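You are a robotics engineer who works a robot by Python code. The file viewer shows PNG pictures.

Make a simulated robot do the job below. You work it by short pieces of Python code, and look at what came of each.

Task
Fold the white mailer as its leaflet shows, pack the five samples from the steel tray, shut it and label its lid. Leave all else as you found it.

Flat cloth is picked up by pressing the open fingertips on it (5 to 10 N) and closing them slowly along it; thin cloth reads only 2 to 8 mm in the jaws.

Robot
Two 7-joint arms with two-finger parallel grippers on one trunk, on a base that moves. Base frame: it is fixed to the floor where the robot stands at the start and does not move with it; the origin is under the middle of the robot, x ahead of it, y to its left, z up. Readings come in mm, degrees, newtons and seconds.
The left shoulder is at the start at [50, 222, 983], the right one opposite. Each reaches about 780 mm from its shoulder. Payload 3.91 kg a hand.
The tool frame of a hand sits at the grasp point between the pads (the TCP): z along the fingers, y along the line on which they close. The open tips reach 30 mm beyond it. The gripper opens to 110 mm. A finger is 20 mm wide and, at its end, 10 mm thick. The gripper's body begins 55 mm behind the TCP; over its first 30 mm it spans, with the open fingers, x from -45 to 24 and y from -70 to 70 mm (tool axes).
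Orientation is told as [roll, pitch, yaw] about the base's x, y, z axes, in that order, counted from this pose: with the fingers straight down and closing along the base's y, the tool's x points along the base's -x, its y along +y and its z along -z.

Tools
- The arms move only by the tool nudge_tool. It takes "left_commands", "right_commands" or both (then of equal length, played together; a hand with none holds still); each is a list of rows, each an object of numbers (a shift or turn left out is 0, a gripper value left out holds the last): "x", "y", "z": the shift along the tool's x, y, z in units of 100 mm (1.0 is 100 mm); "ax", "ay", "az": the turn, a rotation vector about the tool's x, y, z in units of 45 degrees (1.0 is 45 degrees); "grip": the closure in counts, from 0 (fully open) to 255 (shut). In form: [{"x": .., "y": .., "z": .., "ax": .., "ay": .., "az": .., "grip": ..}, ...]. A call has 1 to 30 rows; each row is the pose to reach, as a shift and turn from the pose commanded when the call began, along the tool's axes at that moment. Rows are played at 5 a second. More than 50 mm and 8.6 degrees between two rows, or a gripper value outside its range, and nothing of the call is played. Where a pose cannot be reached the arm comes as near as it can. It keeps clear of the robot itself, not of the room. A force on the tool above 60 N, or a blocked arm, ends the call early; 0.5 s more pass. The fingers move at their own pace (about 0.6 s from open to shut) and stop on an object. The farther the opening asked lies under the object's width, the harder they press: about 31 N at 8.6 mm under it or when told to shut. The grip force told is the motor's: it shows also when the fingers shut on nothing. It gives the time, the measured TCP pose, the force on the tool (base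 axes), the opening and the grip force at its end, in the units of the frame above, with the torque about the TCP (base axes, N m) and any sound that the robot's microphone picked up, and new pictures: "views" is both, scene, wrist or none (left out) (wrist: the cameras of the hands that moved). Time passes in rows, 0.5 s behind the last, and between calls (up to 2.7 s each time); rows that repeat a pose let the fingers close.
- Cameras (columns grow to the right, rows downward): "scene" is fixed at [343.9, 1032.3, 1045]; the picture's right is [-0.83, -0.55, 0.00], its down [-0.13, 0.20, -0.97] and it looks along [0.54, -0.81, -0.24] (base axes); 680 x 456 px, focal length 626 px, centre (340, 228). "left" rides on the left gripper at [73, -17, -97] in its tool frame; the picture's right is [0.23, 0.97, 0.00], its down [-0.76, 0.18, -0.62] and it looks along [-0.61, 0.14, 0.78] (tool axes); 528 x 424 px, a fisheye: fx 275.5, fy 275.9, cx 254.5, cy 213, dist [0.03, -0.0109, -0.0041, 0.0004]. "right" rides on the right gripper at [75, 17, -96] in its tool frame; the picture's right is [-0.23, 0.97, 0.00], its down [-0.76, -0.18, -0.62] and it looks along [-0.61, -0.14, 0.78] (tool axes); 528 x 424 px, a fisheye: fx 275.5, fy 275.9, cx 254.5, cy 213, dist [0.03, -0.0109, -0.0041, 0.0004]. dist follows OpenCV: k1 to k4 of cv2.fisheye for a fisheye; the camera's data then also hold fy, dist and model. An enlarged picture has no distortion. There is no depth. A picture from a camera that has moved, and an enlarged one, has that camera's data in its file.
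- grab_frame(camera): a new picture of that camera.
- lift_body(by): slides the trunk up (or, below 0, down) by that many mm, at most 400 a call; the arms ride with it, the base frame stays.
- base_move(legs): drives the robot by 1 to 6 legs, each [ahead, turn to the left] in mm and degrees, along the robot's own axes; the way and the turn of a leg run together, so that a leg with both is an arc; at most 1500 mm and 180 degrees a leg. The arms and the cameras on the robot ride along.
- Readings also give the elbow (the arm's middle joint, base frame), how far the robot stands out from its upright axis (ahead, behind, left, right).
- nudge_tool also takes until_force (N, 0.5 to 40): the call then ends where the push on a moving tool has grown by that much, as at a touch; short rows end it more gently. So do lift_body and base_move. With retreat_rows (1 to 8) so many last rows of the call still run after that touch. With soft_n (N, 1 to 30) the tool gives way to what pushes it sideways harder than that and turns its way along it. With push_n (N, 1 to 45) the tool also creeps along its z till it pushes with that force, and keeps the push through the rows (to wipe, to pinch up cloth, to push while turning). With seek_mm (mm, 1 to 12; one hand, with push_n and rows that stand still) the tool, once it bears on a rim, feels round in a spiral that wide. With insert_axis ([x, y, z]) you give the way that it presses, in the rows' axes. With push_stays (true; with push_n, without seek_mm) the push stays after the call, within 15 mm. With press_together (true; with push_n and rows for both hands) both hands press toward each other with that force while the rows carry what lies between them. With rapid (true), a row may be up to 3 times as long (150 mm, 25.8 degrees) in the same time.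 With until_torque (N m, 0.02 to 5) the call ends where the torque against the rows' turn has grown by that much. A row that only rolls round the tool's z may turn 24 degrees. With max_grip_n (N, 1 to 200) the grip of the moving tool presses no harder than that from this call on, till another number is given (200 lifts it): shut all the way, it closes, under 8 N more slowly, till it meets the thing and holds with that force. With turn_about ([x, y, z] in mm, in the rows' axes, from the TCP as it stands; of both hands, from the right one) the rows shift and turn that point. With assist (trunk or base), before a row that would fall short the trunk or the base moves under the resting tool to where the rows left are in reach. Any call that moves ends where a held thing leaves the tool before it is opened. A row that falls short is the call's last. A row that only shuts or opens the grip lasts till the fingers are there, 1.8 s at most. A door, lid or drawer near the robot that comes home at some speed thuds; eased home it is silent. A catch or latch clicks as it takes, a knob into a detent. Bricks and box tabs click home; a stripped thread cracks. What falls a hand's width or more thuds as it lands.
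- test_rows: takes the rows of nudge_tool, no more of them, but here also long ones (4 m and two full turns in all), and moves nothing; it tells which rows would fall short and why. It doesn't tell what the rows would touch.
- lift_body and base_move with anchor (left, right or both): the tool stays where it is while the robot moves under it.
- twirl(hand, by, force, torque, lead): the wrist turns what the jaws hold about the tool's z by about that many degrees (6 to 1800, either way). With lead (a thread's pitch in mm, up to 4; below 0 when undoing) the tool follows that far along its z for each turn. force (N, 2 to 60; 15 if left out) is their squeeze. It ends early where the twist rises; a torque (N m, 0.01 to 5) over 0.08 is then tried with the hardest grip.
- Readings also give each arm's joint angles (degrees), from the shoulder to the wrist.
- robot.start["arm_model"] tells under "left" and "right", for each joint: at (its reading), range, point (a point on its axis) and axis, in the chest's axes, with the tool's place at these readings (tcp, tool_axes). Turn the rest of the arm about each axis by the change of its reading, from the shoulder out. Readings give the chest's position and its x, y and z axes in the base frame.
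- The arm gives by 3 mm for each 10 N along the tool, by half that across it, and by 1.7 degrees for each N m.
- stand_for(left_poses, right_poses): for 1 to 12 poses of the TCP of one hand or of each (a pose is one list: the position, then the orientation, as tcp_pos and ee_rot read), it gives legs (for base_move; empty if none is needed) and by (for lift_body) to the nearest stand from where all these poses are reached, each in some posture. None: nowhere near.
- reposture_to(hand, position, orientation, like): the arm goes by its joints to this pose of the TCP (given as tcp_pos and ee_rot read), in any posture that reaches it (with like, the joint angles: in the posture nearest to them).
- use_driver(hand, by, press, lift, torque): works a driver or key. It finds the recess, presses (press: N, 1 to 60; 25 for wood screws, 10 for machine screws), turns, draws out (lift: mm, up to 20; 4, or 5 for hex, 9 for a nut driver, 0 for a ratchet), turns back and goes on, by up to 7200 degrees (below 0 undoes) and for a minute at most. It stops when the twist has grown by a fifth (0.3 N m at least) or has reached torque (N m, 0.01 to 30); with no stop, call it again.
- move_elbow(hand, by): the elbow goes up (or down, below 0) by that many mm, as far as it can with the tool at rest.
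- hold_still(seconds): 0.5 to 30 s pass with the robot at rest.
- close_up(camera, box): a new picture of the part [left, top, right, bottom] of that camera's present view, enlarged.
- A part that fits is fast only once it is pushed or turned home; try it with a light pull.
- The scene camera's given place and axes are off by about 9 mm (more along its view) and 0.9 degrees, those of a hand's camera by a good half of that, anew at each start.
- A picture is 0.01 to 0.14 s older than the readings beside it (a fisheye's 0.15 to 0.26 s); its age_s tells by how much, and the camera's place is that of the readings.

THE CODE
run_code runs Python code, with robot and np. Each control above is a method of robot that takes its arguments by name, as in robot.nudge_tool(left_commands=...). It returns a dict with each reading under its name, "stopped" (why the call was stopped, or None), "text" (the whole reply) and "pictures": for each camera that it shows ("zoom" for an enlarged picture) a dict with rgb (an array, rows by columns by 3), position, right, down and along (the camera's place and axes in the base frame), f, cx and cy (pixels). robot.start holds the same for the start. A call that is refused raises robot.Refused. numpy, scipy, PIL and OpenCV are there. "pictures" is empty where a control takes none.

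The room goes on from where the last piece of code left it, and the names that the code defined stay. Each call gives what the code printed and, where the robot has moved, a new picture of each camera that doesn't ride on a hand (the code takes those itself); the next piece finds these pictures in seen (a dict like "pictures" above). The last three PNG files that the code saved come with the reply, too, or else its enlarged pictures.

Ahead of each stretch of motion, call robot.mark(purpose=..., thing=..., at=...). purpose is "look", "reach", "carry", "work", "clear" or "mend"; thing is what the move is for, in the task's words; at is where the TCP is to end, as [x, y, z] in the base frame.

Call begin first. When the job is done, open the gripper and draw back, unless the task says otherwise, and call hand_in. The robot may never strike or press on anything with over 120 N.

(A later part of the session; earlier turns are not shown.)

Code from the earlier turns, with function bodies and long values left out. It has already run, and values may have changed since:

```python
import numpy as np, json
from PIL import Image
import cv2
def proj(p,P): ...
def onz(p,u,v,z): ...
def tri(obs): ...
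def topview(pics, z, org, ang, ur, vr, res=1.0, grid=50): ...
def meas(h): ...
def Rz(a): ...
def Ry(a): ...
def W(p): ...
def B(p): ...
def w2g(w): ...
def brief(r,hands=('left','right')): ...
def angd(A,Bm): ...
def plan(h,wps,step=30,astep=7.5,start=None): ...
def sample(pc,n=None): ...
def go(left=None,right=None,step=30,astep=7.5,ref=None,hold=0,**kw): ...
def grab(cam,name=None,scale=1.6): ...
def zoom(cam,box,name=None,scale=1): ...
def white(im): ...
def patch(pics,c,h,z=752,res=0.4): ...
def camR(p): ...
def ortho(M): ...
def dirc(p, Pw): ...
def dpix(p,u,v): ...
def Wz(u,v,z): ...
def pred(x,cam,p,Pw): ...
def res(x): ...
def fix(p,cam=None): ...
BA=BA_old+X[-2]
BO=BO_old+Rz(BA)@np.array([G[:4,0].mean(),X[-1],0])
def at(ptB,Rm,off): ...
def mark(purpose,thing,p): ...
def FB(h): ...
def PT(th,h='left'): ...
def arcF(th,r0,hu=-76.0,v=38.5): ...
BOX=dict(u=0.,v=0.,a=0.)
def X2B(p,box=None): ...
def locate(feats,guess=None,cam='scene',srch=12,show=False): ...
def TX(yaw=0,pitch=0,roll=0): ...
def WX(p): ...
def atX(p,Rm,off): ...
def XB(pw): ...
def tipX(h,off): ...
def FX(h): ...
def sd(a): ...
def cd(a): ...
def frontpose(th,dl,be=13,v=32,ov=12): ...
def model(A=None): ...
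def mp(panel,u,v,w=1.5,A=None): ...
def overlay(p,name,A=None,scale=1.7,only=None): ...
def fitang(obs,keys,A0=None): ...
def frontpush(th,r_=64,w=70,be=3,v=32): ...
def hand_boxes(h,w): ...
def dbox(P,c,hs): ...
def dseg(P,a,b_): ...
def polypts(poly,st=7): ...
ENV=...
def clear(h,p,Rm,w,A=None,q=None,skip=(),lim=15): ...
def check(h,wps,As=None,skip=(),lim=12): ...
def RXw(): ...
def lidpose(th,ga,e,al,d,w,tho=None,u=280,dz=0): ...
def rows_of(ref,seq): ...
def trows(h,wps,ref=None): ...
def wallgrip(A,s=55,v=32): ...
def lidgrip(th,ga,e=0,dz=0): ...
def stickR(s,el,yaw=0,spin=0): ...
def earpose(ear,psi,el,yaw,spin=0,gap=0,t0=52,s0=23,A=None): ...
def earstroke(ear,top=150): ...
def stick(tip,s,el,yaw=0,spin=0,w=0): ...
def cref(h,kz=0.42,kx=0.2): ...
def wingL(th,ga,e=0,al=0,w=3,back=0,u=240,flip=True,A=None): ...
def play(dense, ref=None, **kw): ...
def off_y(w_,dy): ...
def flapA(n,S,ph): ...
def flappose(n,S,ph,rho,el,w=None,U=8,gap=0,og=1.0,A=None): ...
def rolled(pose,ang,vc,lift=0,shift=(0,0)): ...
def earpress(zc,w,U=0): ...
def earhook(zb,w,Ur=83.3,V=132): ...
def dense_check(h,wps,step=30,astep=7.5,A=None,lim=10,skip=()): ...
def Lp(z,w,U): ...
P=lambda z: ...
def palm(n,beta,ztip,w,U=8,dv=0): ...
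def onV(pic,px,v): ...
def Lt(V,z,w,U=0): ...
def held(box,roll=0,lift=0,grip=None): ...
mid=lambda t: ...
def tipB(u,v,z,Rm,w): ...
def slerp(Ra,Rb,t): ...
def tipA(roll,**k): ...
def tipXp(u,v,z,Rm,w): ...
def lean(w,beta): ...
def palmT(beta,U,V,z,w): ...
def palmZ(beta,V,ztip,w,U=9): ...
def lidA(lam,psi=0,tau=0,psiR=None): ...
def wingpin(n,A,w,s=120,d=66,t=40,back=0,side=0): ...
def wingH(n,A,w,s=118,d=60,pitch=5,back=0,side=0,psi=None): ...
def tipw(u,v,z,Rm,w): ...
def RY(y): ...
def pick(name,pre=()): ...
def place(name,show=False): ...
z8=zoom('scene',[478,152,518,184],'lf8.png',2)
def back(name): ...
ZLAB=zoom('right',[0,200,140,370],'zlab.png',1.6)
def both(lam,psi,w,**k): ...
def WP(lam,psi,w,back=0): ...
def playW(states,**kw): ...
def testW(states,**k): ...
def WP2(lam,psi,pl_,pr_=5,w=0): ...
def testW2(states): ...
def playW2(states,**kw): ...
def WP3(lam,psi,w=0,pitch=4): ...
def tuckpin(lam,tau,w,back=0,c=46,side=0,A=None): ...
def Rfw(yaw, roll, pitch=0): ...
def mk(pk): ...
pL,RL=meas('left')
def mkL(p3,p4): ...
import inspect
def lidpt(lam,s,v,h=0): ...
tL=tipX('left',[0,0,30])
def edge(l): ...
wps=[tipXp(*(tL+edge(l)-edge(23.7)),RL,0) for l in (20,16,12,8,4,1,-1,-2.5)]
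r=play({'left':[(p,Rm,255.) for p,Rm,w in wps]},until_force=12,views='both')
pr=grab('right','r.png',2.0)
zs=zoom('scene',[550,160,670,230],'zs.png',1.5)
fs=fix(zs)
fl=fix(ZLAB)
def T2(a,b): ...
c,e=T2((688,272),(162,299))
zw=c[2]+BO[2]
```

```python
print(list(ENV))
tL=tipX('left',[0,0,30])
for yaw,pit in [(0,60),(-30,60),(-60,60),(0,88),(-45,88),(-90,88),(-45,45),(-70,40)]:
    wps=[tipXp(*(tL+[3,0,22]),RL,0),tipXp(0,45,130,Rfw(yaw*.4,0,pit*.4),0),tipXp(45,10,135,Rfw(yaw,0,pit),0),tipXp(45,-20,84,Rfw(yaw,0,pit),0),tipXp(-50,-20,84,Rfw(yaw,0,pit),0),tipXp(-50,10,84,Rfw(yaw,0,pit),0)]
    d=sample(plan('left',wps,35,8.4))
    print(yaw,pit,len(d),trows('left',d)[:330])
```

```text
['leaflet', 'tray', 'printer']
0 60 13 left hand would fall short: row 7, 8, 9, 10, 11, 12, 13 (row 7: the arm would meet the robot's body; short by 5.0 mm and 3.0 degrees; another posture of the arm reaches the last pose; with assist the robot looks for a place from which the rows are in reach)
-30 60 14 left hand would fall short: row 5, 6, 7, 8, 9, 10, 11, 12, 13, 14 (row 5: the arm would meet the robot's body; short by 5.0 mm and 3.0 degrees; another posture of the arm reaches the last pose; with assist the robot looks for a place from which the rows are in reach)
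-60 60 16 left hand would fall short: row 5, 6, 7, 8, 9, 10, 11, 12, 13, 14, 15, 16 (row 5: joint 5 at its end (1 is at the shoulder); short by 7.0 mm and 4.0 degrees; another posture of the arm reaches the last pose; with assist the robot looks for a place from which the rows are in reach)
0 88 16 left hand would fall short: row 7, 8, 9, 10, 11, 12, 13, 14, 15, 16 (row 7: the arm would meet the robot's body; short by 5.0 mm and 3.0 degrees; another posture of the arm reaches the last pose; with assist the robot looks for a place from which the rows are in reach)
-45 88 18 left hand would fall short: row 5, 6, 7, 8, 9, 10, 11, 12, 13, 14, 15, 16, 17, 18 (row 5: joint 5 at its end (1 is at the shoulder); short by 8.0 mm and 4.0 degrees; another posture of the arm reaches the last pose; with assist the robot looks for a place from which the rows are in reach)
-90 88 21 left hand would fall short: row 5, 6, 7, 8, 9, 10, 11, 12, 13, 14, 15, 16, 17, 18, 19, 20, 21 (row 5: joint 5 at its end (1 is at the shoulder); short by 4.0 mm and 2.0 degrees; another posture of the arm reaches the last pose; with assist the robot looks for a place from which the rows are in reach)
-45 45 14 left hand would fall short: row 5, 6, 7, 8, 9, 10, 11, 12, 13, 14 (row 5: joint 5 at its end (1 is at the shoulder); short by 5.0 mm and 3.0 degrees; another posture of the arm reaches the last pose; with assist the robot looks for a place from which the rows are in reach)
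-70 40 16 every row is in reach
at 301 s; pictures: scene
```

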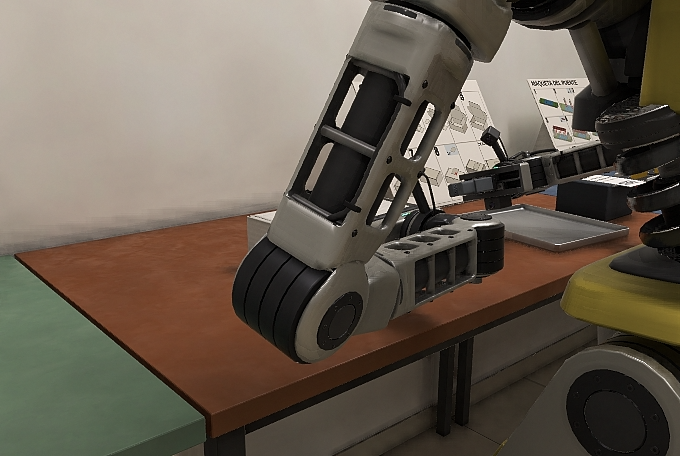

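```python
for yaw,pit in [(-70,88),(-90,88),(-60,88),(-80,65)]:
    wps=[tipXp(*(tL+[3,0,22]),RL,0),tipXp(-5,50,128,Rfw(-32,0,14),0),tipXp(30,30,138,Rfw(-68,0,36),0),tipXp(45,10,135,Rfw(yaw,0,pit),0),tipXp(45,-20,84,Rfw(yaw,0,pit),0),tipXp(45,-48,84,Rfw(yaw,0,pit),0),tipXp(-50,-48,84,Rfw(yaw,0,pit),0),tipXp(-50,10,84,Rfw(yaw,0,pit),0)]
    d=sample(plan('left',wps,35,8.4))
    print(yaw,pit,len(d),trows('left',d)[:330])
# R
def Rlab(yawB,pit):  # pointing along +U (B frame), fingers closing vertically, camera on the left
    base=np.stack([[0,1.,0],[0,0,1.],[1.,0,0]],1)
    return Rz(BA)@Rz(yawB)@Ry(pit)@base
def tipB(u,v,z,Rm,w): return (W([u,v,z])-Rm[:,2]*30,Rm,w)
p,Rm=meas('right'); print(Rz(BA).T@Rm, angd(Rm,Rlab(-1.5,3)))
wR=[tipB(-40,-330,140,slerp(Rm,Rlab(-1.5,3),.25),20),tipB(-120,-560,130,slerp(Rm,Rlab(-1.5,3),.75),30),tipB(-150,-675,85,Rlab(-1.5,3),30),tipB(-85,-675,74.3,Rlab(-1.5,3),30)]
dense_check('right',wR,40,8,A=lidA(0,92,93))
print(trows('right',sample(plan('right',wR,40,8))))
```

```text
-70 88 23 left hand would fall short: row 22, 23 (row 22: joint 3, 7 at its end (1 is at the shoulder); short by 8.0 mm and 0.0 degrees; another posture of the arm reaches the last pose; with assist the robot looks for a place from which the rows are in reach)
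-90 88 24 every row is in reach
-60 88 23 left hand would fall short: row 20, 21, 22, 23 (row 20: joint 3, 7 at its end (1 is at the shoulder); short by 33.0 mm and 1.0 degrees; another posture of the arm reaches the last pose; with assist the robot looks for a place from which the rows are in reach)
-80 65 21 every row is in reach
[[ 0.3  1.  -0. ]
 [ 0.   0.   1. ]
 [ 1.  -0.3  0. ]] 129.16214123487632
0 [ -83. -218.  118.] w11 [  10.   62.  -37.   93.  -27.   67. -100.] e0 {}
1 [ -90. -247.  128.] w14 [   4.   70.  -33.   98.  -24.   62. -106.] e0 {}
2 [ -97. -276.  138.] w17 [  -4.   80.  -29.  101.  -16.   57. -116.] e0 {}
3 [-104. -305.  148.] w20 [  -5.   92.  -35.  104.   -1.   53. -133.] e0 {}
4 [-116. -331.  148.] w21 [  -2.  100.  -46.  107.   11.   51. -149.] e0 {}
5 [-129. -356.  147.] w22 [   2.  106.  -55.  108.   20.   50. -163.] e0 {}
6 [-141. -382.  146.] w24 [  16.  108.  -71.  109.   22.   48. -172.] e0 {}
7 [-154. -408.  145.] w25 [  46.  110.  -96.  109.   14.   44. -172.] e0 {}
8 [-166. -433.  144.] w26 [  66.  115. -113.  109.    6.   42. -172.] e0 {}
9 [-179. -459.  143.] w27 [  81.  122. -121.  108.   -2.   41. -172.] e0 {}
10 [-191. -485.  141.] w28 [  92.  129. -126.  106.  -10.   42. -172.] e0 {}
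11 [-204. -510.  140.] w30 [ 101.  136. -128.  103.  -18.   43. -172.] e0 {}
12 [-213. -536.  130.] w30 [ 113.  143. -128.   99.  -29.   46. -172.] e0 {}
13 [-222. -562.  117.] w30 [ 122.  147. -127.   92.  -37.   51. -172.] e9 {}
14 [-231. -587.  104.] w30 [ 128.  147. -125.   86.  -42.   54. -172.] e28 {}
15 [-239. -613.   91.] w30 [ 135.  147. -122.   78.  -47.   58. -172.] e46 {}
16 [-216. -622.   82.] w30 [ 140.  147. -124.   77.  -51.   55. -172.] e48 {}
17 [-177. -623.   76.] w30 [ 146.  147. -127.   78.  -55.   50. -172.] e41 {'f+:printer': 8}
right hand would fall short: row 16, 17, 18 (row 16: joint 7 at its end (1 is at the shoulder); short by 8.0 mm and 2.0 degrees; another posture of the arm reaches the last pose; with assist the robot looks for a place from which the rows are in reach)
at 301 s; pictures: scene
```

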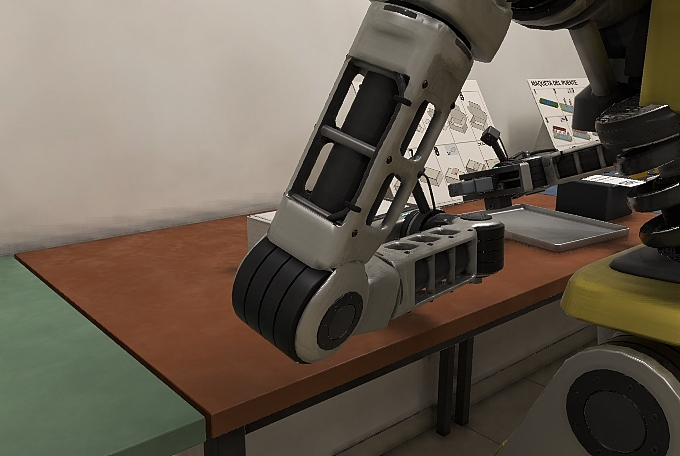

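```python
def Rlab(yawB,pit,roll=0):  # pointing along +U (B frame), fingers closing vertically, camera on the right
    base=np.stack([[0,-1.,0],[0,0,-1.],[1.,0,0]],1)
    return Rz(BA)@Rz(yawB)@Ry(pit)@base@Rz(roll)
p,Rm=meas('right'); RG=Rlab(-1.5,3); print(np.linalg.det(RG),angd(Rm,RG))
wR=[tipB(-35,-320,140,slerp(Rm,RG,.25),15),tipB(-110,-560,130,slerp(Rm,RG,.75),30),tipB(-150,-675,85,RG,30),tipB(-85,-675,74.3,RG,30)]
dense_check('right',wR,40,8,A=lidA(0,92,93))
print(trows('right',sample(plan('right',wR,40,8))))
RP=Rlab(BOX['a'],10)
wC=[tipB(-95,-675,100,RG,0),tipB(-70,-560,150,Rlab(0,6),0),tipXp(-37,-150,150,RP,0),tipXp(-37,-20.6,97.5,RP,0),tipXp(-85,-20.6,105,RP,0)]
dense_check('right',wR+wC,80,16,A=lidA(0,92,93))
print(trows('right',wR+wC))
```

```text
0.9999999999999997 114.85741875177006
0 [ -83. -218.  115.] w10 [  9.  58. -37.  88. -21.  71. -97.] e0 {}
1 [ -89. -246.  121.] w12 [  2.  62. -33.  89. -13.  72. -98.] e0 {}
2 [ -96. -274.  128.] w14 [ -5.  65. -30.  89.  -5.  72. -99.] e0 {}
3 [-103. -303.  134.] w15 [ -12.   69.  -26.   89.    4.   73. -101.] e0 {}
4 [-116. -332.  133.] w17 [ -21.   72.  -23.   89.   13.   75. -103.] e0 {'wrist:tray': 15, 'fore:tray': 18}
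5 [-129. -361.  131.] w19 [ -29.   75.  -21.   88.   22.   78. -105.] e0 {'wrist:tray': 17, 'fore:tray': 20}
6 [-142. -390.  130.] w21 [ -37.   77.  -19.   87.   31.   81. -106.] e0 {}
7 [-154. -418.  129.] w23 [ -45.   81.  -19.   86.   41.   85. -106.] e0 {}
8 [-167. -447.  128.] w25 [ -51.   84.  -19.   85.   50.   90. -105.] e0 {}
9 [-180. -476.  127.] w27 [ -56.   87.  -22.   84.   60.   95. -103.] e0 {}
10 [-192. -505.  125.] w29 [ -59.   90.  -26.   83.   69.   99. -100.] e0 {}
11 [-204. -533.  119.] w30 [-61.  91. -28.  81.  76. 100. -94.] e0 {}
12 [-216. -560.  109.] w30 [-62.  90. -29.  79.  81.  98. -88.] e0 {}
13 [-228. -587.   99.] w30 [-63.  89. -30.  77.  85.  96. -82.] e0 {}
14 [-239. -615.   89.] w30 [-64.  88. -31.  74.  89.  93. -76.] e0 {}
15 [-214. -622.   82.] w30 [-60.  87. -28.  73.  88.  86. -74.] e0 {}
16 [-177. -623.   76.] w30 [-52.  84. -26.  71.  82.  76. -74.] e0 {'f-:printer': 8}
every row is in reach
0 [ -90. -247.  122.] w12 [  2.  62. -33.  89. -12.  72. -98.] e0 {}
1 [-105. -306.  134.] w16 [ -13.   69.  -26.   89.    5.   73. -101.] e0 {}
2 [-131. -365.  131.] w20 [ -30.   75.  -22.   88.   24.   78. -105.] e0 {'wrist:tray': 19}
3 [-157. -424.  129.] w24 [ -43.   82.  -22.   86.   44.   87. -107.] e0 {}
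4 [-183. -483.  126.] w28 [ -52.   89.  -29.   84.   62.   96. -103.] e0 {}
5 [-208. -541.  116.] w30 [-56.  91. -34.  81.  77.  99. -93.] e0 {}
6 [-232. -597.   96.] w30 [-58.  89. -36.  76.  87.  95. -80.] e0 {}
7 [-200. -622.   80.] w30 [-53.  87. -32.  72.  86.  83. -74.] e0 {}
8 [-186. -622.   98.] w4 [-54.  93. -35.  76.  93.  85. -75.] e0 {'f+:printer': 4}
9 [-172. -561.  130.] w0 [-51. 107. -47.  97. 103.  93. -85.] e0 {}
10 [-155. -490.  153.] w0 [-48. 116. -48. 115. 106.  94. -95.] e0 {}
11 [-136. -416.  154.] w0 [ -49.  114.  -38.  127.  110.   89. -111.] e0 {}
12 [-116. -341.  154.] w0 [ -52.  101.  -20.  136.  114.   78. -132.] e0 {}
13 [ -97. -266.  155.] w0 [ -26.   70.  -32.  140.  120.   59. -165.] e0 {}
14 [ -77. -192.  155.] w0 [  31.   60.  -90.  139.  130.   82. -172.] e0 {}
15 [ -67. -119.  142.] w0 [  47.   40. -106.  132.  137.   98. -172.] e0 {}
16 [-67. -47. 113.] w0 [  45.   24. -107.  120.  138.  103. -172.] e0 {}
17 [-115.  -21.  110.] w0 [  44.   15. -114.  120.  136.  114. -172.] e0 {}
right hand would fall short: row 9 (row 9: the arm would meet the robot's body; short by 3.0 mm and 0.0 degrees; the last pose is in reach with the trunk moved by -100.0 mm; with assist the robot looks for a place from which the rows are in reach)
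at 301 s; pictures: scene
```

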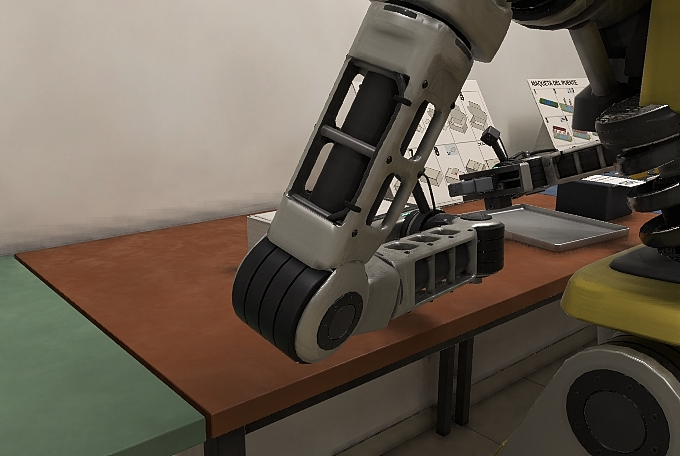

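```python
w=[tipXp(*(tL+[1,0,10]),RL,0),tipXp(*(tL+[8,-2,26]),Rfw(-5,0,5),0)]
mark('clear','lid of the mailer',w[-1][0])
r=play({'left':[(p,Rm,255.) for p,Rm,_ in w]},views='both'); brief(r,('left',))
pr=grab('right','r.png',2.0); pl=grab('left','l.png',2.0)
zr=zoom('right',[230,20,500,240],'zr.png',2)
```

```text
t=302.0 stopped=None
 left B=[-30.3  18.1 113.6] rpy=[  0.4  84.2 176.3] F=[ 0.1 -0.4 -0.1] M=[ 0.02  0.03 -0.01] w=0.0 gf=22.1 q=[ 14.  33. -80. 123. 116.  78.  87.]
 # left joints allow a turn about the tool's z of: [290.0, -90.0]
 # stops so far: 1
t=302.0 stopped=None
 left B=[-30.3  18.1 113.6] rpy=[  0.4  84.2 176.3] F=[ 0.1 -0.4 -0.1] M=[ 0.02  0.03 -0.01] w=0.0 gf=22.1 q=[ 14.  33. -80. 123. 116.  78.  87.]
 # left joints allow a turn about the tool's z of: [290.0, -90.0]
 # stops so far: 1
at 302 s; pictures: scene, r.png, l.png, zr.png
```

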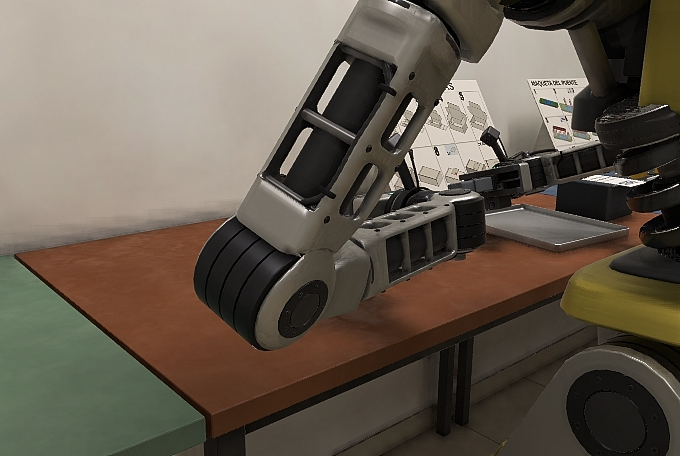

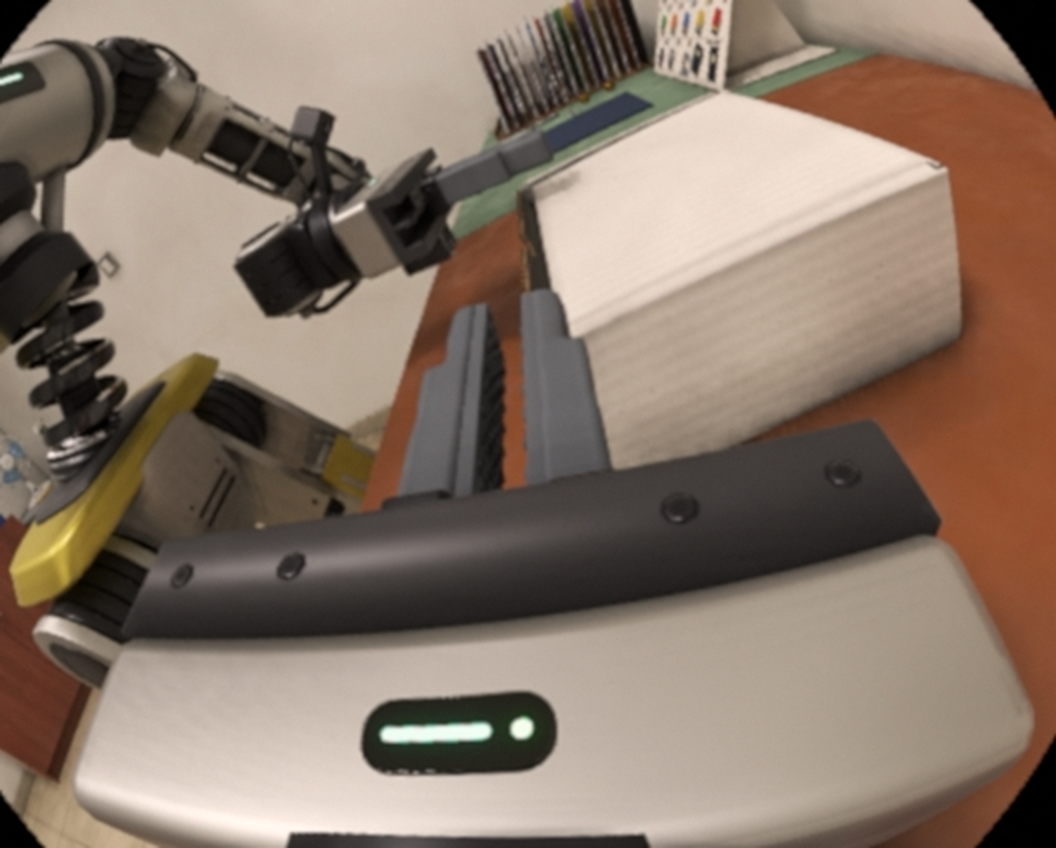

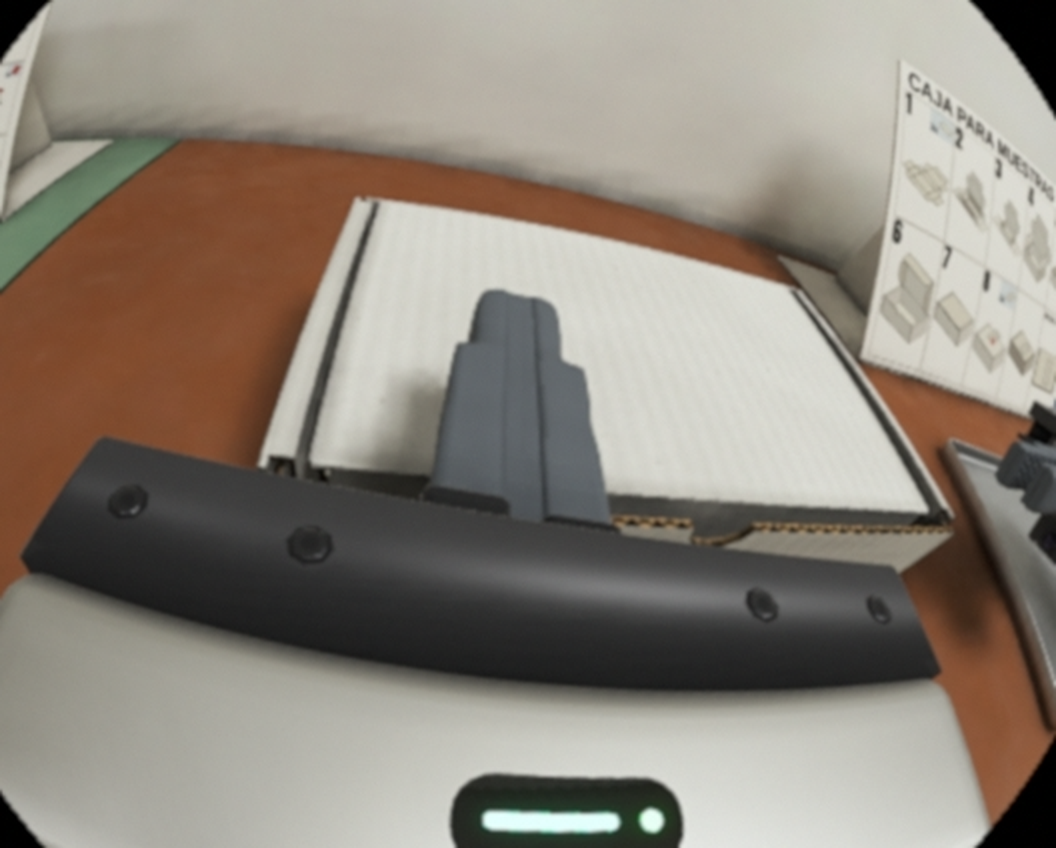

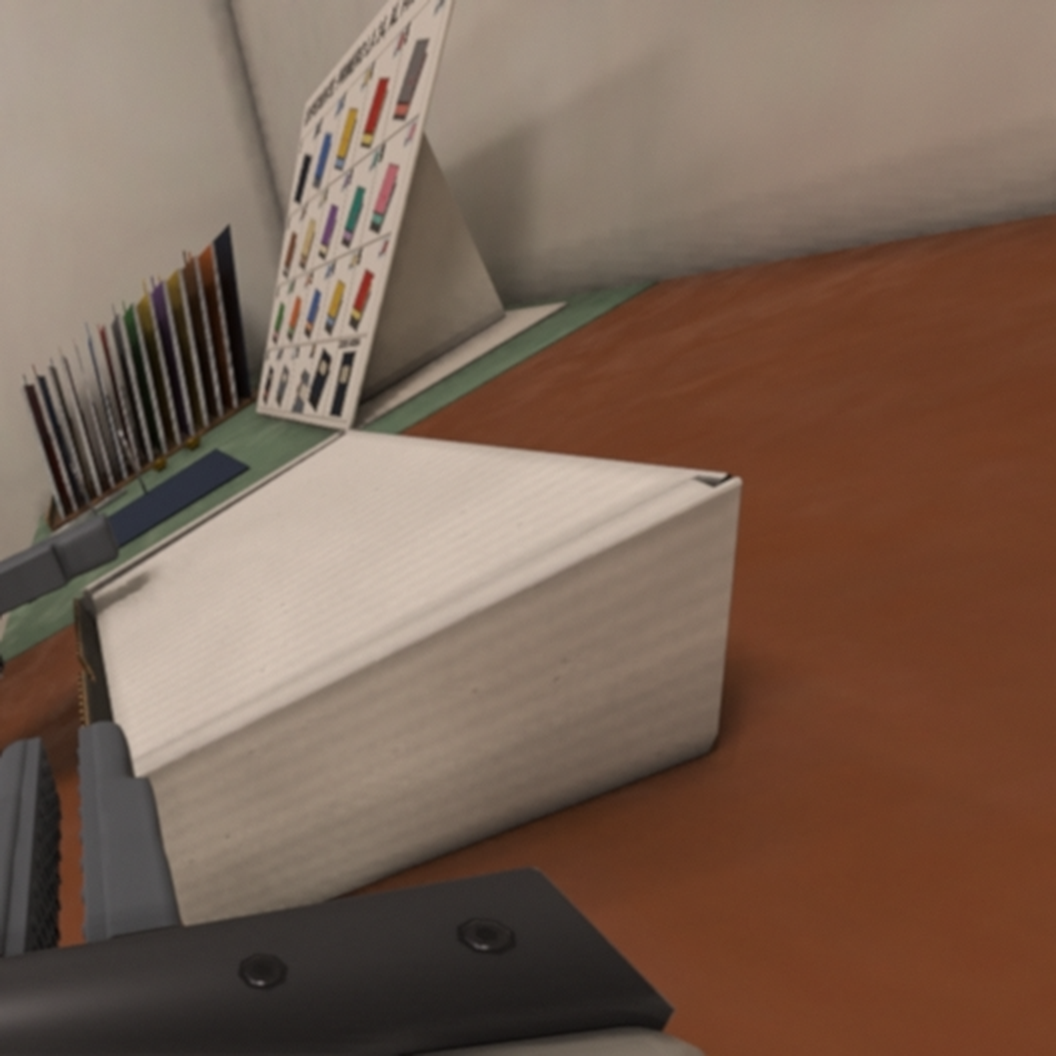

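```python
LY=-1.5; HY=16
def Rlab2(yawB,pit,hy=HY):  # label frame turned by yawB and pitched; hand yawed by hy within the label's plane
    base=np.stack([[0,-1.,0],[0,0,-1.],[1.,0,0]],1)
    return Rz(BA)@Rz(yawB)@Ry(pit)@Rz(hy)@base
p,Rm=meas('right'); RG=Rlab2(LY,3); print(angd(Rm,RG))
gt=np.array([-86.5,-675,74.3]); dirB=Rz(BA).T@RG[:,2]; print(dirB)
pre=gt-dirB*48
wR=[tipB(-35,-320,138,slerp(Rm,RG,.2),12),tipB(-110,-540,135,slerp(Rm,RG,.7),24),tipB(-145,-655,100,slerp(Rm,RG,.96),24),tipB(*pre,RG,24)]
dense_check('right',wR+[tipB(*gt,RG,24)],40,8,A=lidA(0,92,93),lim=15)
RP=Rlab2(BOX['a'],10)
wC=[tipB(*gt,RG,24),tipB(-100,-675,100,RG,0),tipB(-70,-560,135,Rlab2(0,6),0),tipXp(-37,-170,125,RP,0),tipXp(-35,-20.6,97.5,RP,0),tipXp(-70,-35,105,RP,0)]
dense_check('right',wR+wC,120,25,A=lidA(0,92,93))
print(trows('right',wR+wC))
RV=Rfw(-90,0,90)
wL=[tipXp(-5,50,128,Rfw(-32,0,14),0),tipXp(30,30,138,Rfw(-68,0,36),0),tipXp(42,-5,138,RV,0)]
print(trows('left',sample(plan('left',wL+[tipXp(42,-20,82,RV,0),tipXp(50,-50,82,RV,0),tipXp(-50,-50,82,RV,0),tipXp(-50,10,82,RV,0),tipXp(50,10,82,RV,0)],35,8.4))))
dense_check('left',wL,35,8.4,A=lidA(0,92,93),lim=15)
```

```text
104.41125547880188
[ 1.   0.3 -0.1]
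0 [ -83. -227.  117.] w9 [  9.  59. -37.  87. -20.  73. -96.] e0 {}
1 [ -91. -266.  126.] w11 [  3.  64. -33.  87. -12.  75. -96.] e0 {}
2 [ -99. -303.  134.] w12 [ -4.  69. -31.  86.  -3.  77. -97.] e0 {}
3 [-114. -334.  133.] w14 [-12.  73. -29.  85.   6.  79. -99.] e0 {}
4 [-129. -366.  133.] w16 [ -19.   77.  -28.   83.   16.   82. -100.] e0 {}
5 [-144. -398.  132.] w18 [ -26.   81.  -29.   82.   25.   86. -101.] e0 {}
6 [-158. -429.  132.] w20 [ -32.   84.  -31.   80.   35.   90. -100.] e0 {}
7 [-173. -461.  131.] w21 [-37.  87. -34.  78.  44.  95. -98.] e0 {}
8 [-188. -493.  130.] w23 [-40.  89. -37.  76.  52.  99. -94.] e0 {}
9 [-201. -524.  125.] w24 [-43.  89. -39.  72.  58. 100. -88.] e0 {}
10 [-213. -555.  116.] w24 [-44.  87. -40.  68.  63. 100. -80.] e0 {}
11 [-226. -586.  108.] w24 [-45.  86. -41.  63.  67.  99. -72.] e0 {}
12 [-233. -617.   96.] w24 [-44.  83. -41.  56.  68.  95. -63.] e0 {}
13 [-217. -640.   78.] w24 [-32.  76. -42.  46.  59.  89. -54.] e0 {}
14 [-178. -631.   76.] w24 [-27.  77. -41.  49.  57.  83. -55.] e0 {'f-:printer': 5}
0 [ -97. -295.  133.] w12 [ -1.  68. -32.  86.  -5.  77. -97.] e0 {}
1 [-138. -386.  132.] w17 [ -20.   80.  -34.   82.   23.   85. -102.] e0 {}
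2 [-181. -477.  131.] w22 [-31.  88. -43.  77.  48.  97. -96.] e0 {}
3 [-218. -567.  113.] w24 [-38.  87. -48.  66.  65. 100. -77.] e0 {}
4 [-209. -638.   77.] w24 [-28.  77. -48.  47.  62.  89. -55.] e0 {}
5 [-190. -627.  103.] w0 [-32.  86. -50.  59.  69.  88. -60.] e0 {'f+:printer': 10}
6 [-161. -526.  135.] w0 [-31. 105. -58.  94.  81.  85. -80.] e0 {}
7 [-132. -420.  136.] w0 [-29. 106. -52. 115.  86.  73. -98.] e0 {}
8 [-103. -313.  133.] w0 [ -23.   93.  -44.  128.   96.   55. -123.] e0 {}
9 [ -73. -207.  131.] w0 [  -5.   68.  -51.  133.  118.   45. -161.] e0 {}
10 [-64. -99. 115.] w0 [  30.   48.  -90.  128.  127.   67. -172.] e0 {}
11 [-98. -43. 110.] w0 [  39.   35. -107.  127.  128.   84. -172.] e0 {}
every row is in reach
every row is in reach
0 [-65.  67. 120.] w0 [ 18.  39. -79. 126. 124.  70.  85.] e0 {}
1 [-51.  67. 126.] w0 [ 23.  44. -78. 128. 132.  61.  85.] e0 {}
2 [-37.  66. 132.] w0 [ 29.  48. -78. 129. 141.  51.  84.] e0 {}
3 [-25.  64. 137.] w0 [ 36.  52. -80. 128. 152.  42.  80.] e0 {}
4 [-15.  62. 141.] w0 [ 48.  54. -87. 127. 164.  35.  76.] e0 {}
5 [ -6.  59. 145.] w0 [  77.   52. -113.  124.  164.   29.   90.] e0 {}
6 [  4.  57. 149.] w0 [  93.   48. -127.  121.  164.   20.   98.] e0 {}
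7 [ 14.  54. 153.] w0 [ 101.   44. -132.  116.  164.    9.  103.] e0 {}
8 [ 22.  51. 156.] w0 [ 107.   38. -136.  111.  164.   -1.  106.] e0 {}
9 [ 25.  43. 158.] w0 [ 115.   29. -143.  109.  164.   -4.  113.] e0 {}
10 [ 27.  35. 159.] w0 [ 120.   20. -147.  106.  163.   -9.  120.] e0 {}
11 [ 30.  27. 161.] w0 [ 122.   14. -147.  102.  152.  -16.  133.] e0 {}
12 [ 33.  19. 163.] w0 [ 123.    8. -147.   97.  150.  -24.  137.] e0 {}
13 [ 36.  11. 165.] w0 [ 123.    2. -147.   92.  150.  -32.  138.] e0 {}
14 [ 39.   3. 166.] w0 [ 123.   -4. -147.   85.  150.  -41.  138.] e0 {}
15 [ 42.  -5. 168.] w0 [ 122.   -9. -147.   78.  149.  -50.  138.] e0 {}
at 302 s; pictures: scene
```

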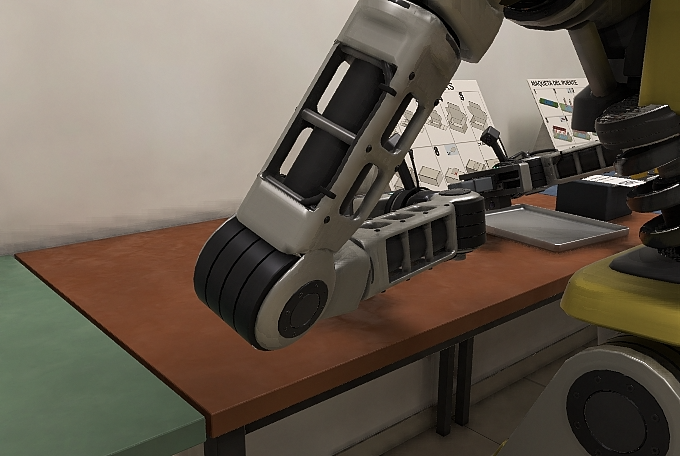

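```python
mark('reach','label',tipB(*gt,RG,24)[0])
r=go(left=wL,right=wR,step=42,astep=8.3,views='both'); brief(r)
print(B(meas('right')[0]+meas('right')[1][:,2]*30),pre,tipX('left',[0,0,30]))
pr=grab('right','r.png',2.0); pl=grab('left','l.png',2.0); zs=zoom('scene',[540,150,680,244],'zs.png',1.5)
```

```text
t=305.8 stopped=None
 left B=[ 93.2 -51.1 166.1] rpy=[-0.1 -0.2 91.1] F=[ 0.2 -0.  -0.3] M=[ 0.01 -0.02 -0.01] w=0.0 gf=22.6 q=[ 116.   -3. -138.   78.  134.  -55.  146.]
 right B=[-161.2 -692.3   79. ] rpy=[-87.3  -1.  104.4] F=[-0.5  0.2 -0.2] M=[-0.    0.01 -0.03] w=23.4 gf=0.2 q=[-35.  75. -37.  45.  57.  89. -53.]
 # left joints allow a turn about the tool's z of: [330.0, -30.0]
 # right joints allow a turn about the tool's z of: [220.0, -120.0]
 # stops so far: 1
t=305.8 stopped=None
 left B=[ 93.2 -51.1 166.1] rpy=[-0.1 -0.2 91.1] F=[ 0.2 -0.  -0.3] M=[ 0.01 -0.02 -0.01] w=0.0 gf=22.6 q=[ 116.   -3. -138.   78.  134.  -55.  146.]
 right B=[-161.2 -692.3   79. ] rpy=[-87.3  -1.  104.4] F=[-0.5  0.2 -0.2] M=[-0.    0.01 -0.03] w=23.4 gf=0.2 q=[-35.  75. -37.  45.  57.  89. -53.]
 # left joints allow a turn about the tool's z of: [330.0, -30.0]
 # right joints allow a turn about the tool's z of: [220.0, -120.0]
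 # stops so far: 1
[-132.2 -684.8   77.6] [-132.9 -687.    76.7] [ 43.3  -3.5 136.1]
at 306 s; pictures: scene, r.png, l.png, zs.png
```

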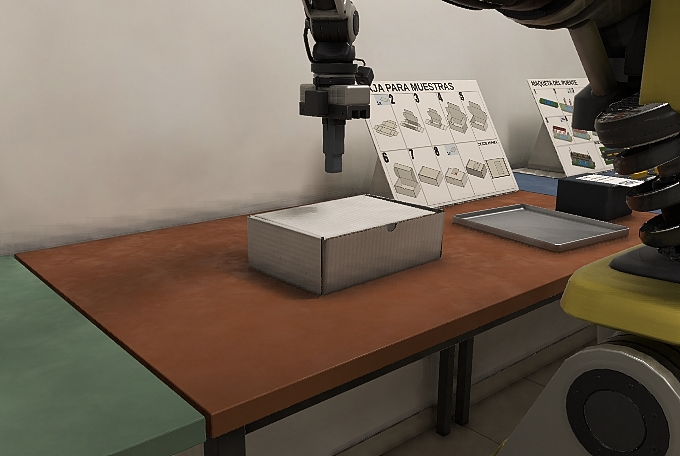

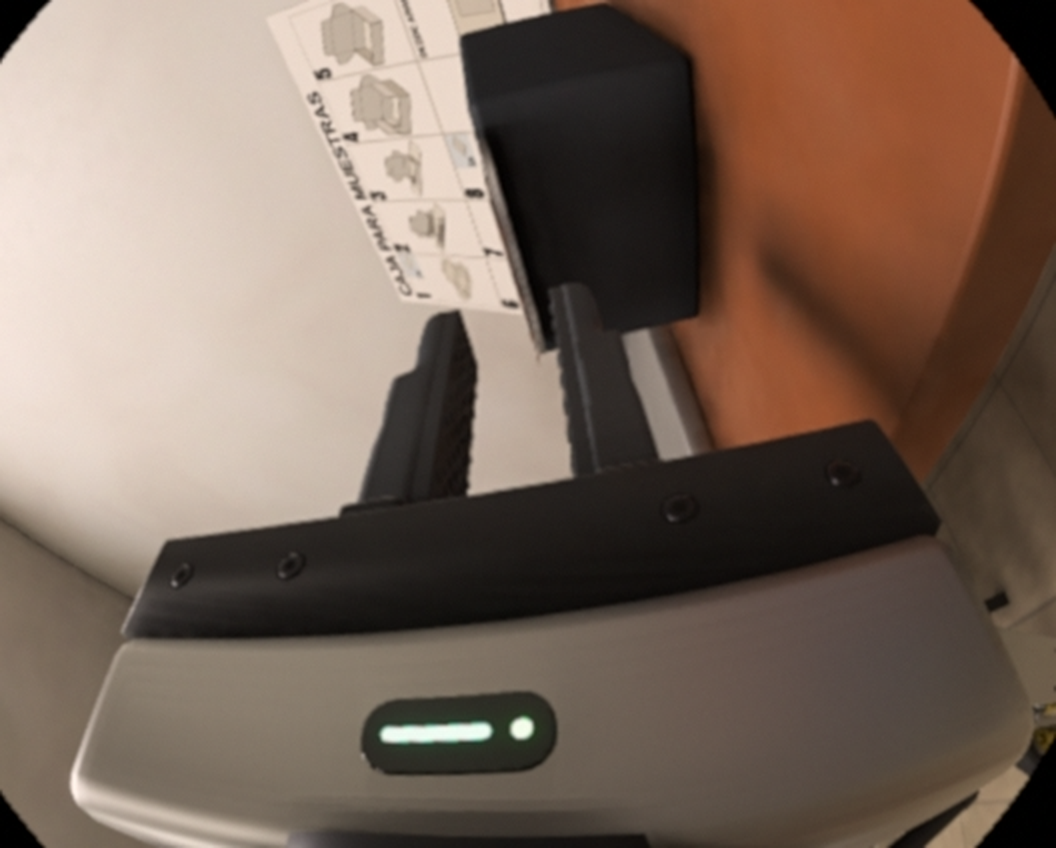

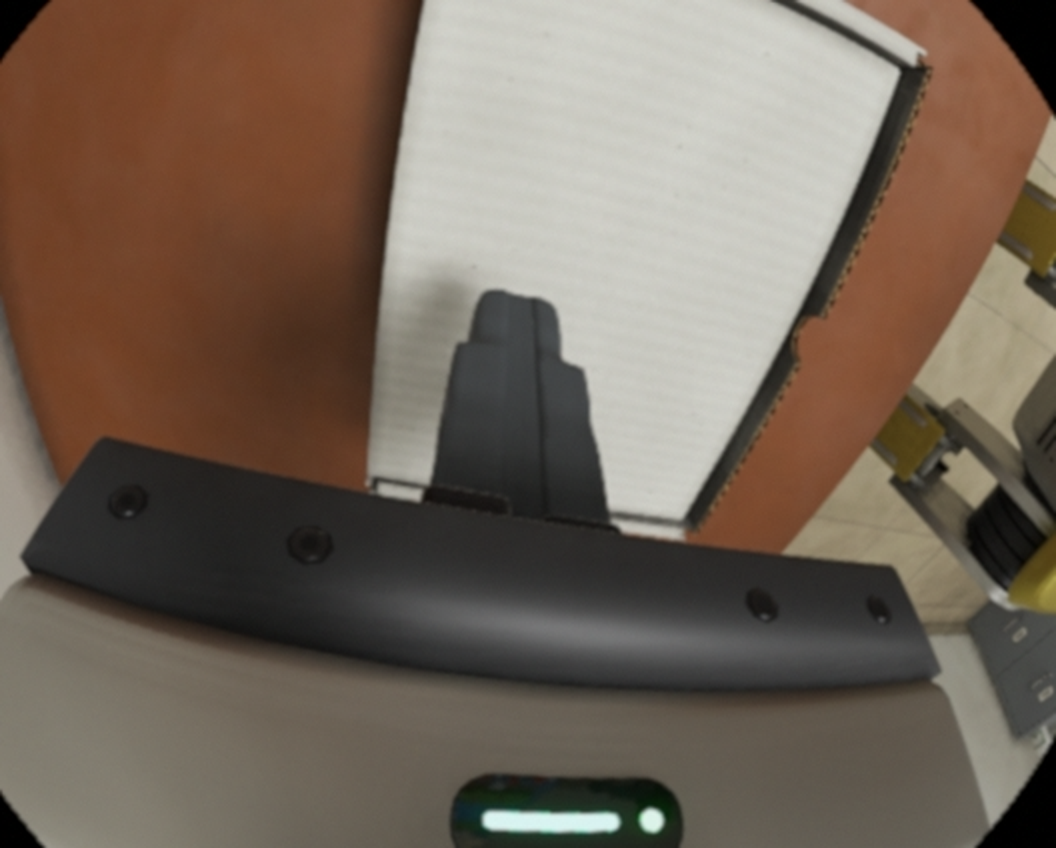

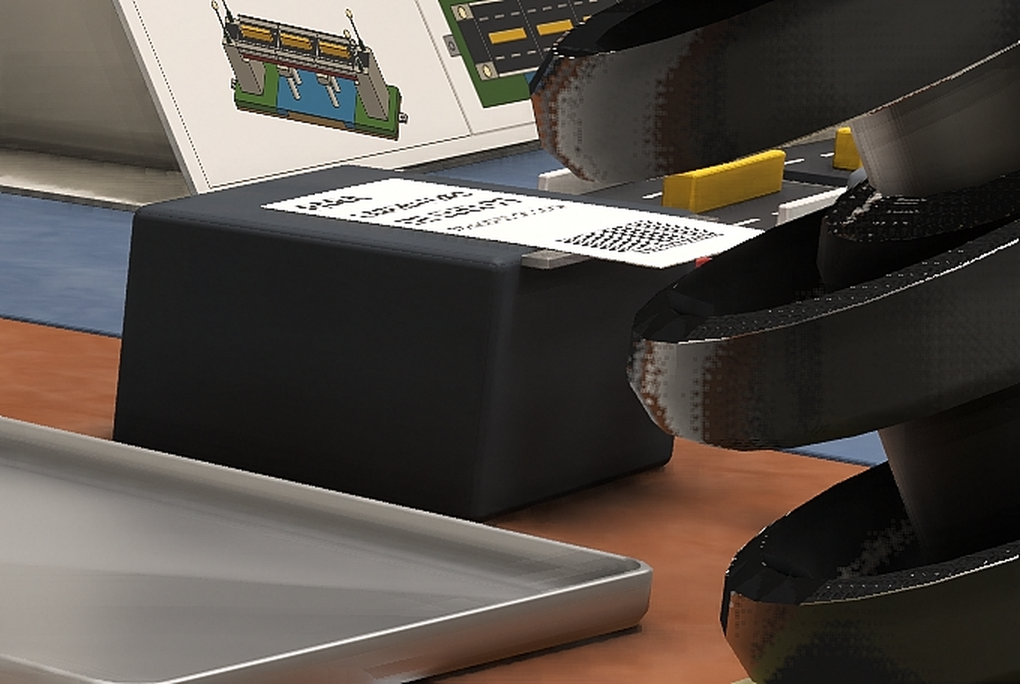

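```python
zr=zoom('right',[190,40,350,200],None,2)
fr=fix(zr); im=cv2.resize(zr['rgb'],None,fx=2,fy=2,interpolation=cv2.INTER_CUBIC).copy()
im=(255*(im/255.)**0.6).astype(np.uint8)
ca,sa=np.cos(np.radians(LY)),np.sin(np.radians(LY))
def LP(a,b,z=74.3): return W([-105.7+a*ca+b*sa,-635.7+a*sa-b*ca,z])
for P in [LP(0,0),LP(0,76),LP(26,-12),LP(26,88),LP(0,38)]:
    uv=proj(fr,P)[0]*2; cv2.circle(im,(int(uv[0]),int(uv[1])),4,(0,255,255),1); print(B(P),uv)
Image.fromarray(im).save('zr.png'); print(B(np.array(fr['position'])))
z=zoom('scene',[425,135,525,202],'z8b.png',1.5)
```

```text
[-105.7 -635.7   74.3] [508.  975.6]
[-107.7 -711.7   74.3] [361.1 477.3]
[ -79.4 -624.4   74.3] [497.6 900.3]
[ -82.  -724.4   74.3] [306.3 230.2]
[-106.7 -673.7   74.3] [447.1 769.2]
[-247.1 -788.    65.1]
at 306 s; pictures: zr.png, z8b.png
```

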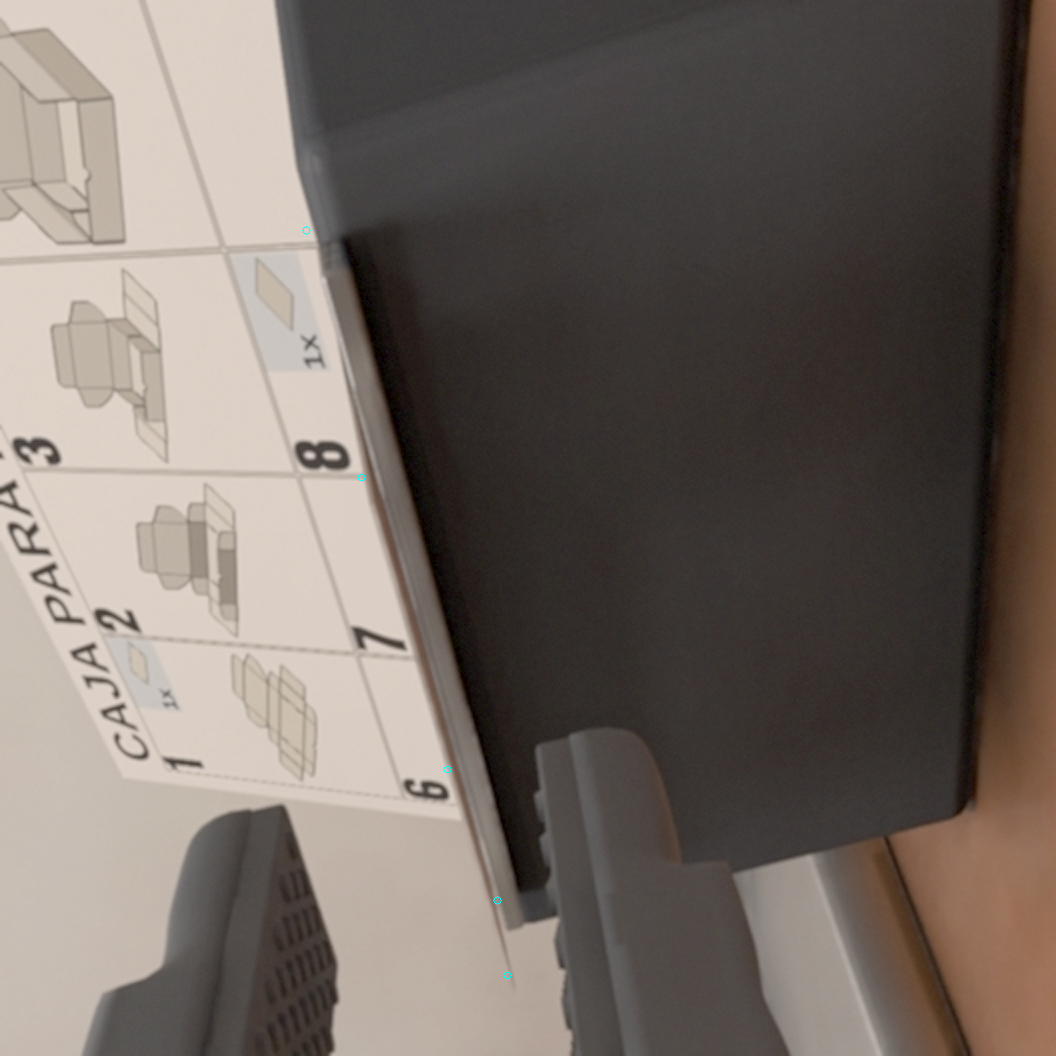

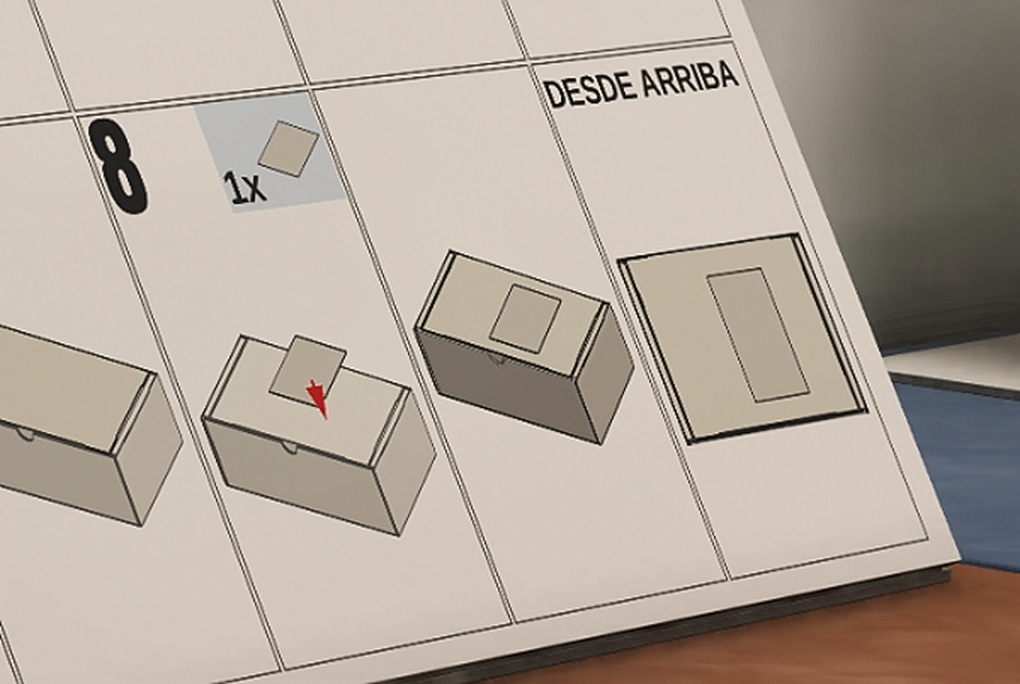

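```python
RG=Rlab2(LY,1.5); gt=np.array([-86.8,-674.3,73.9])
pg=tipB(*gt,RG,24)[0]
p,Rm=meas('right')
d=sample(plan('right',[(pg-RG[:,2]*14,RG,20,24),(pg,RG,14,14)]))
d+=[(pg,RG,w2g(14)),(pg,RG,255.)]
mark('reach','label',pg)
r=play({'right':d},views='wrist'); brief(r,('right',))
print(B(meas('right')[0]+meas('right')[1][:,2]*30))
grab('right','r.png',2.0); zs=zoom('scene',[540,150,680,244],'zs.png',1.5)
```

```text
t=307.5 stopped=None
 right B=[-114.5 -683.4   76.4] rpy=[-89.   -0.4 104.9] F=[-1.  -0.2  4.6] M=[-0.02 -0.23 -0.04] w=0.1 gf=28.6 q=[-27.  74. -36.  46.  51.  84. -53.]
 # right joints allow a turn about the tool's z of: [220.0, -120.0]
 # stops so far: 1
t=307.5 stopped=None
 right B=[-114.5 -683.4   76.4] rpy=[-89.   -0.4 104.9] F=[-1.  -0.2  4.6] M=[-0.02 -0.23 -0.04] w=0.1 gf=28.6 q=[-27.  74. -36.  46.  51.  84. -53.]
 # right joints allow a turn about the tool's z of: [220.0, -120.0]
 # stops so far: 1
[ -85.5 -675.7   75.9]
at 308 s; pictures: scene, r.png, zs.png
```

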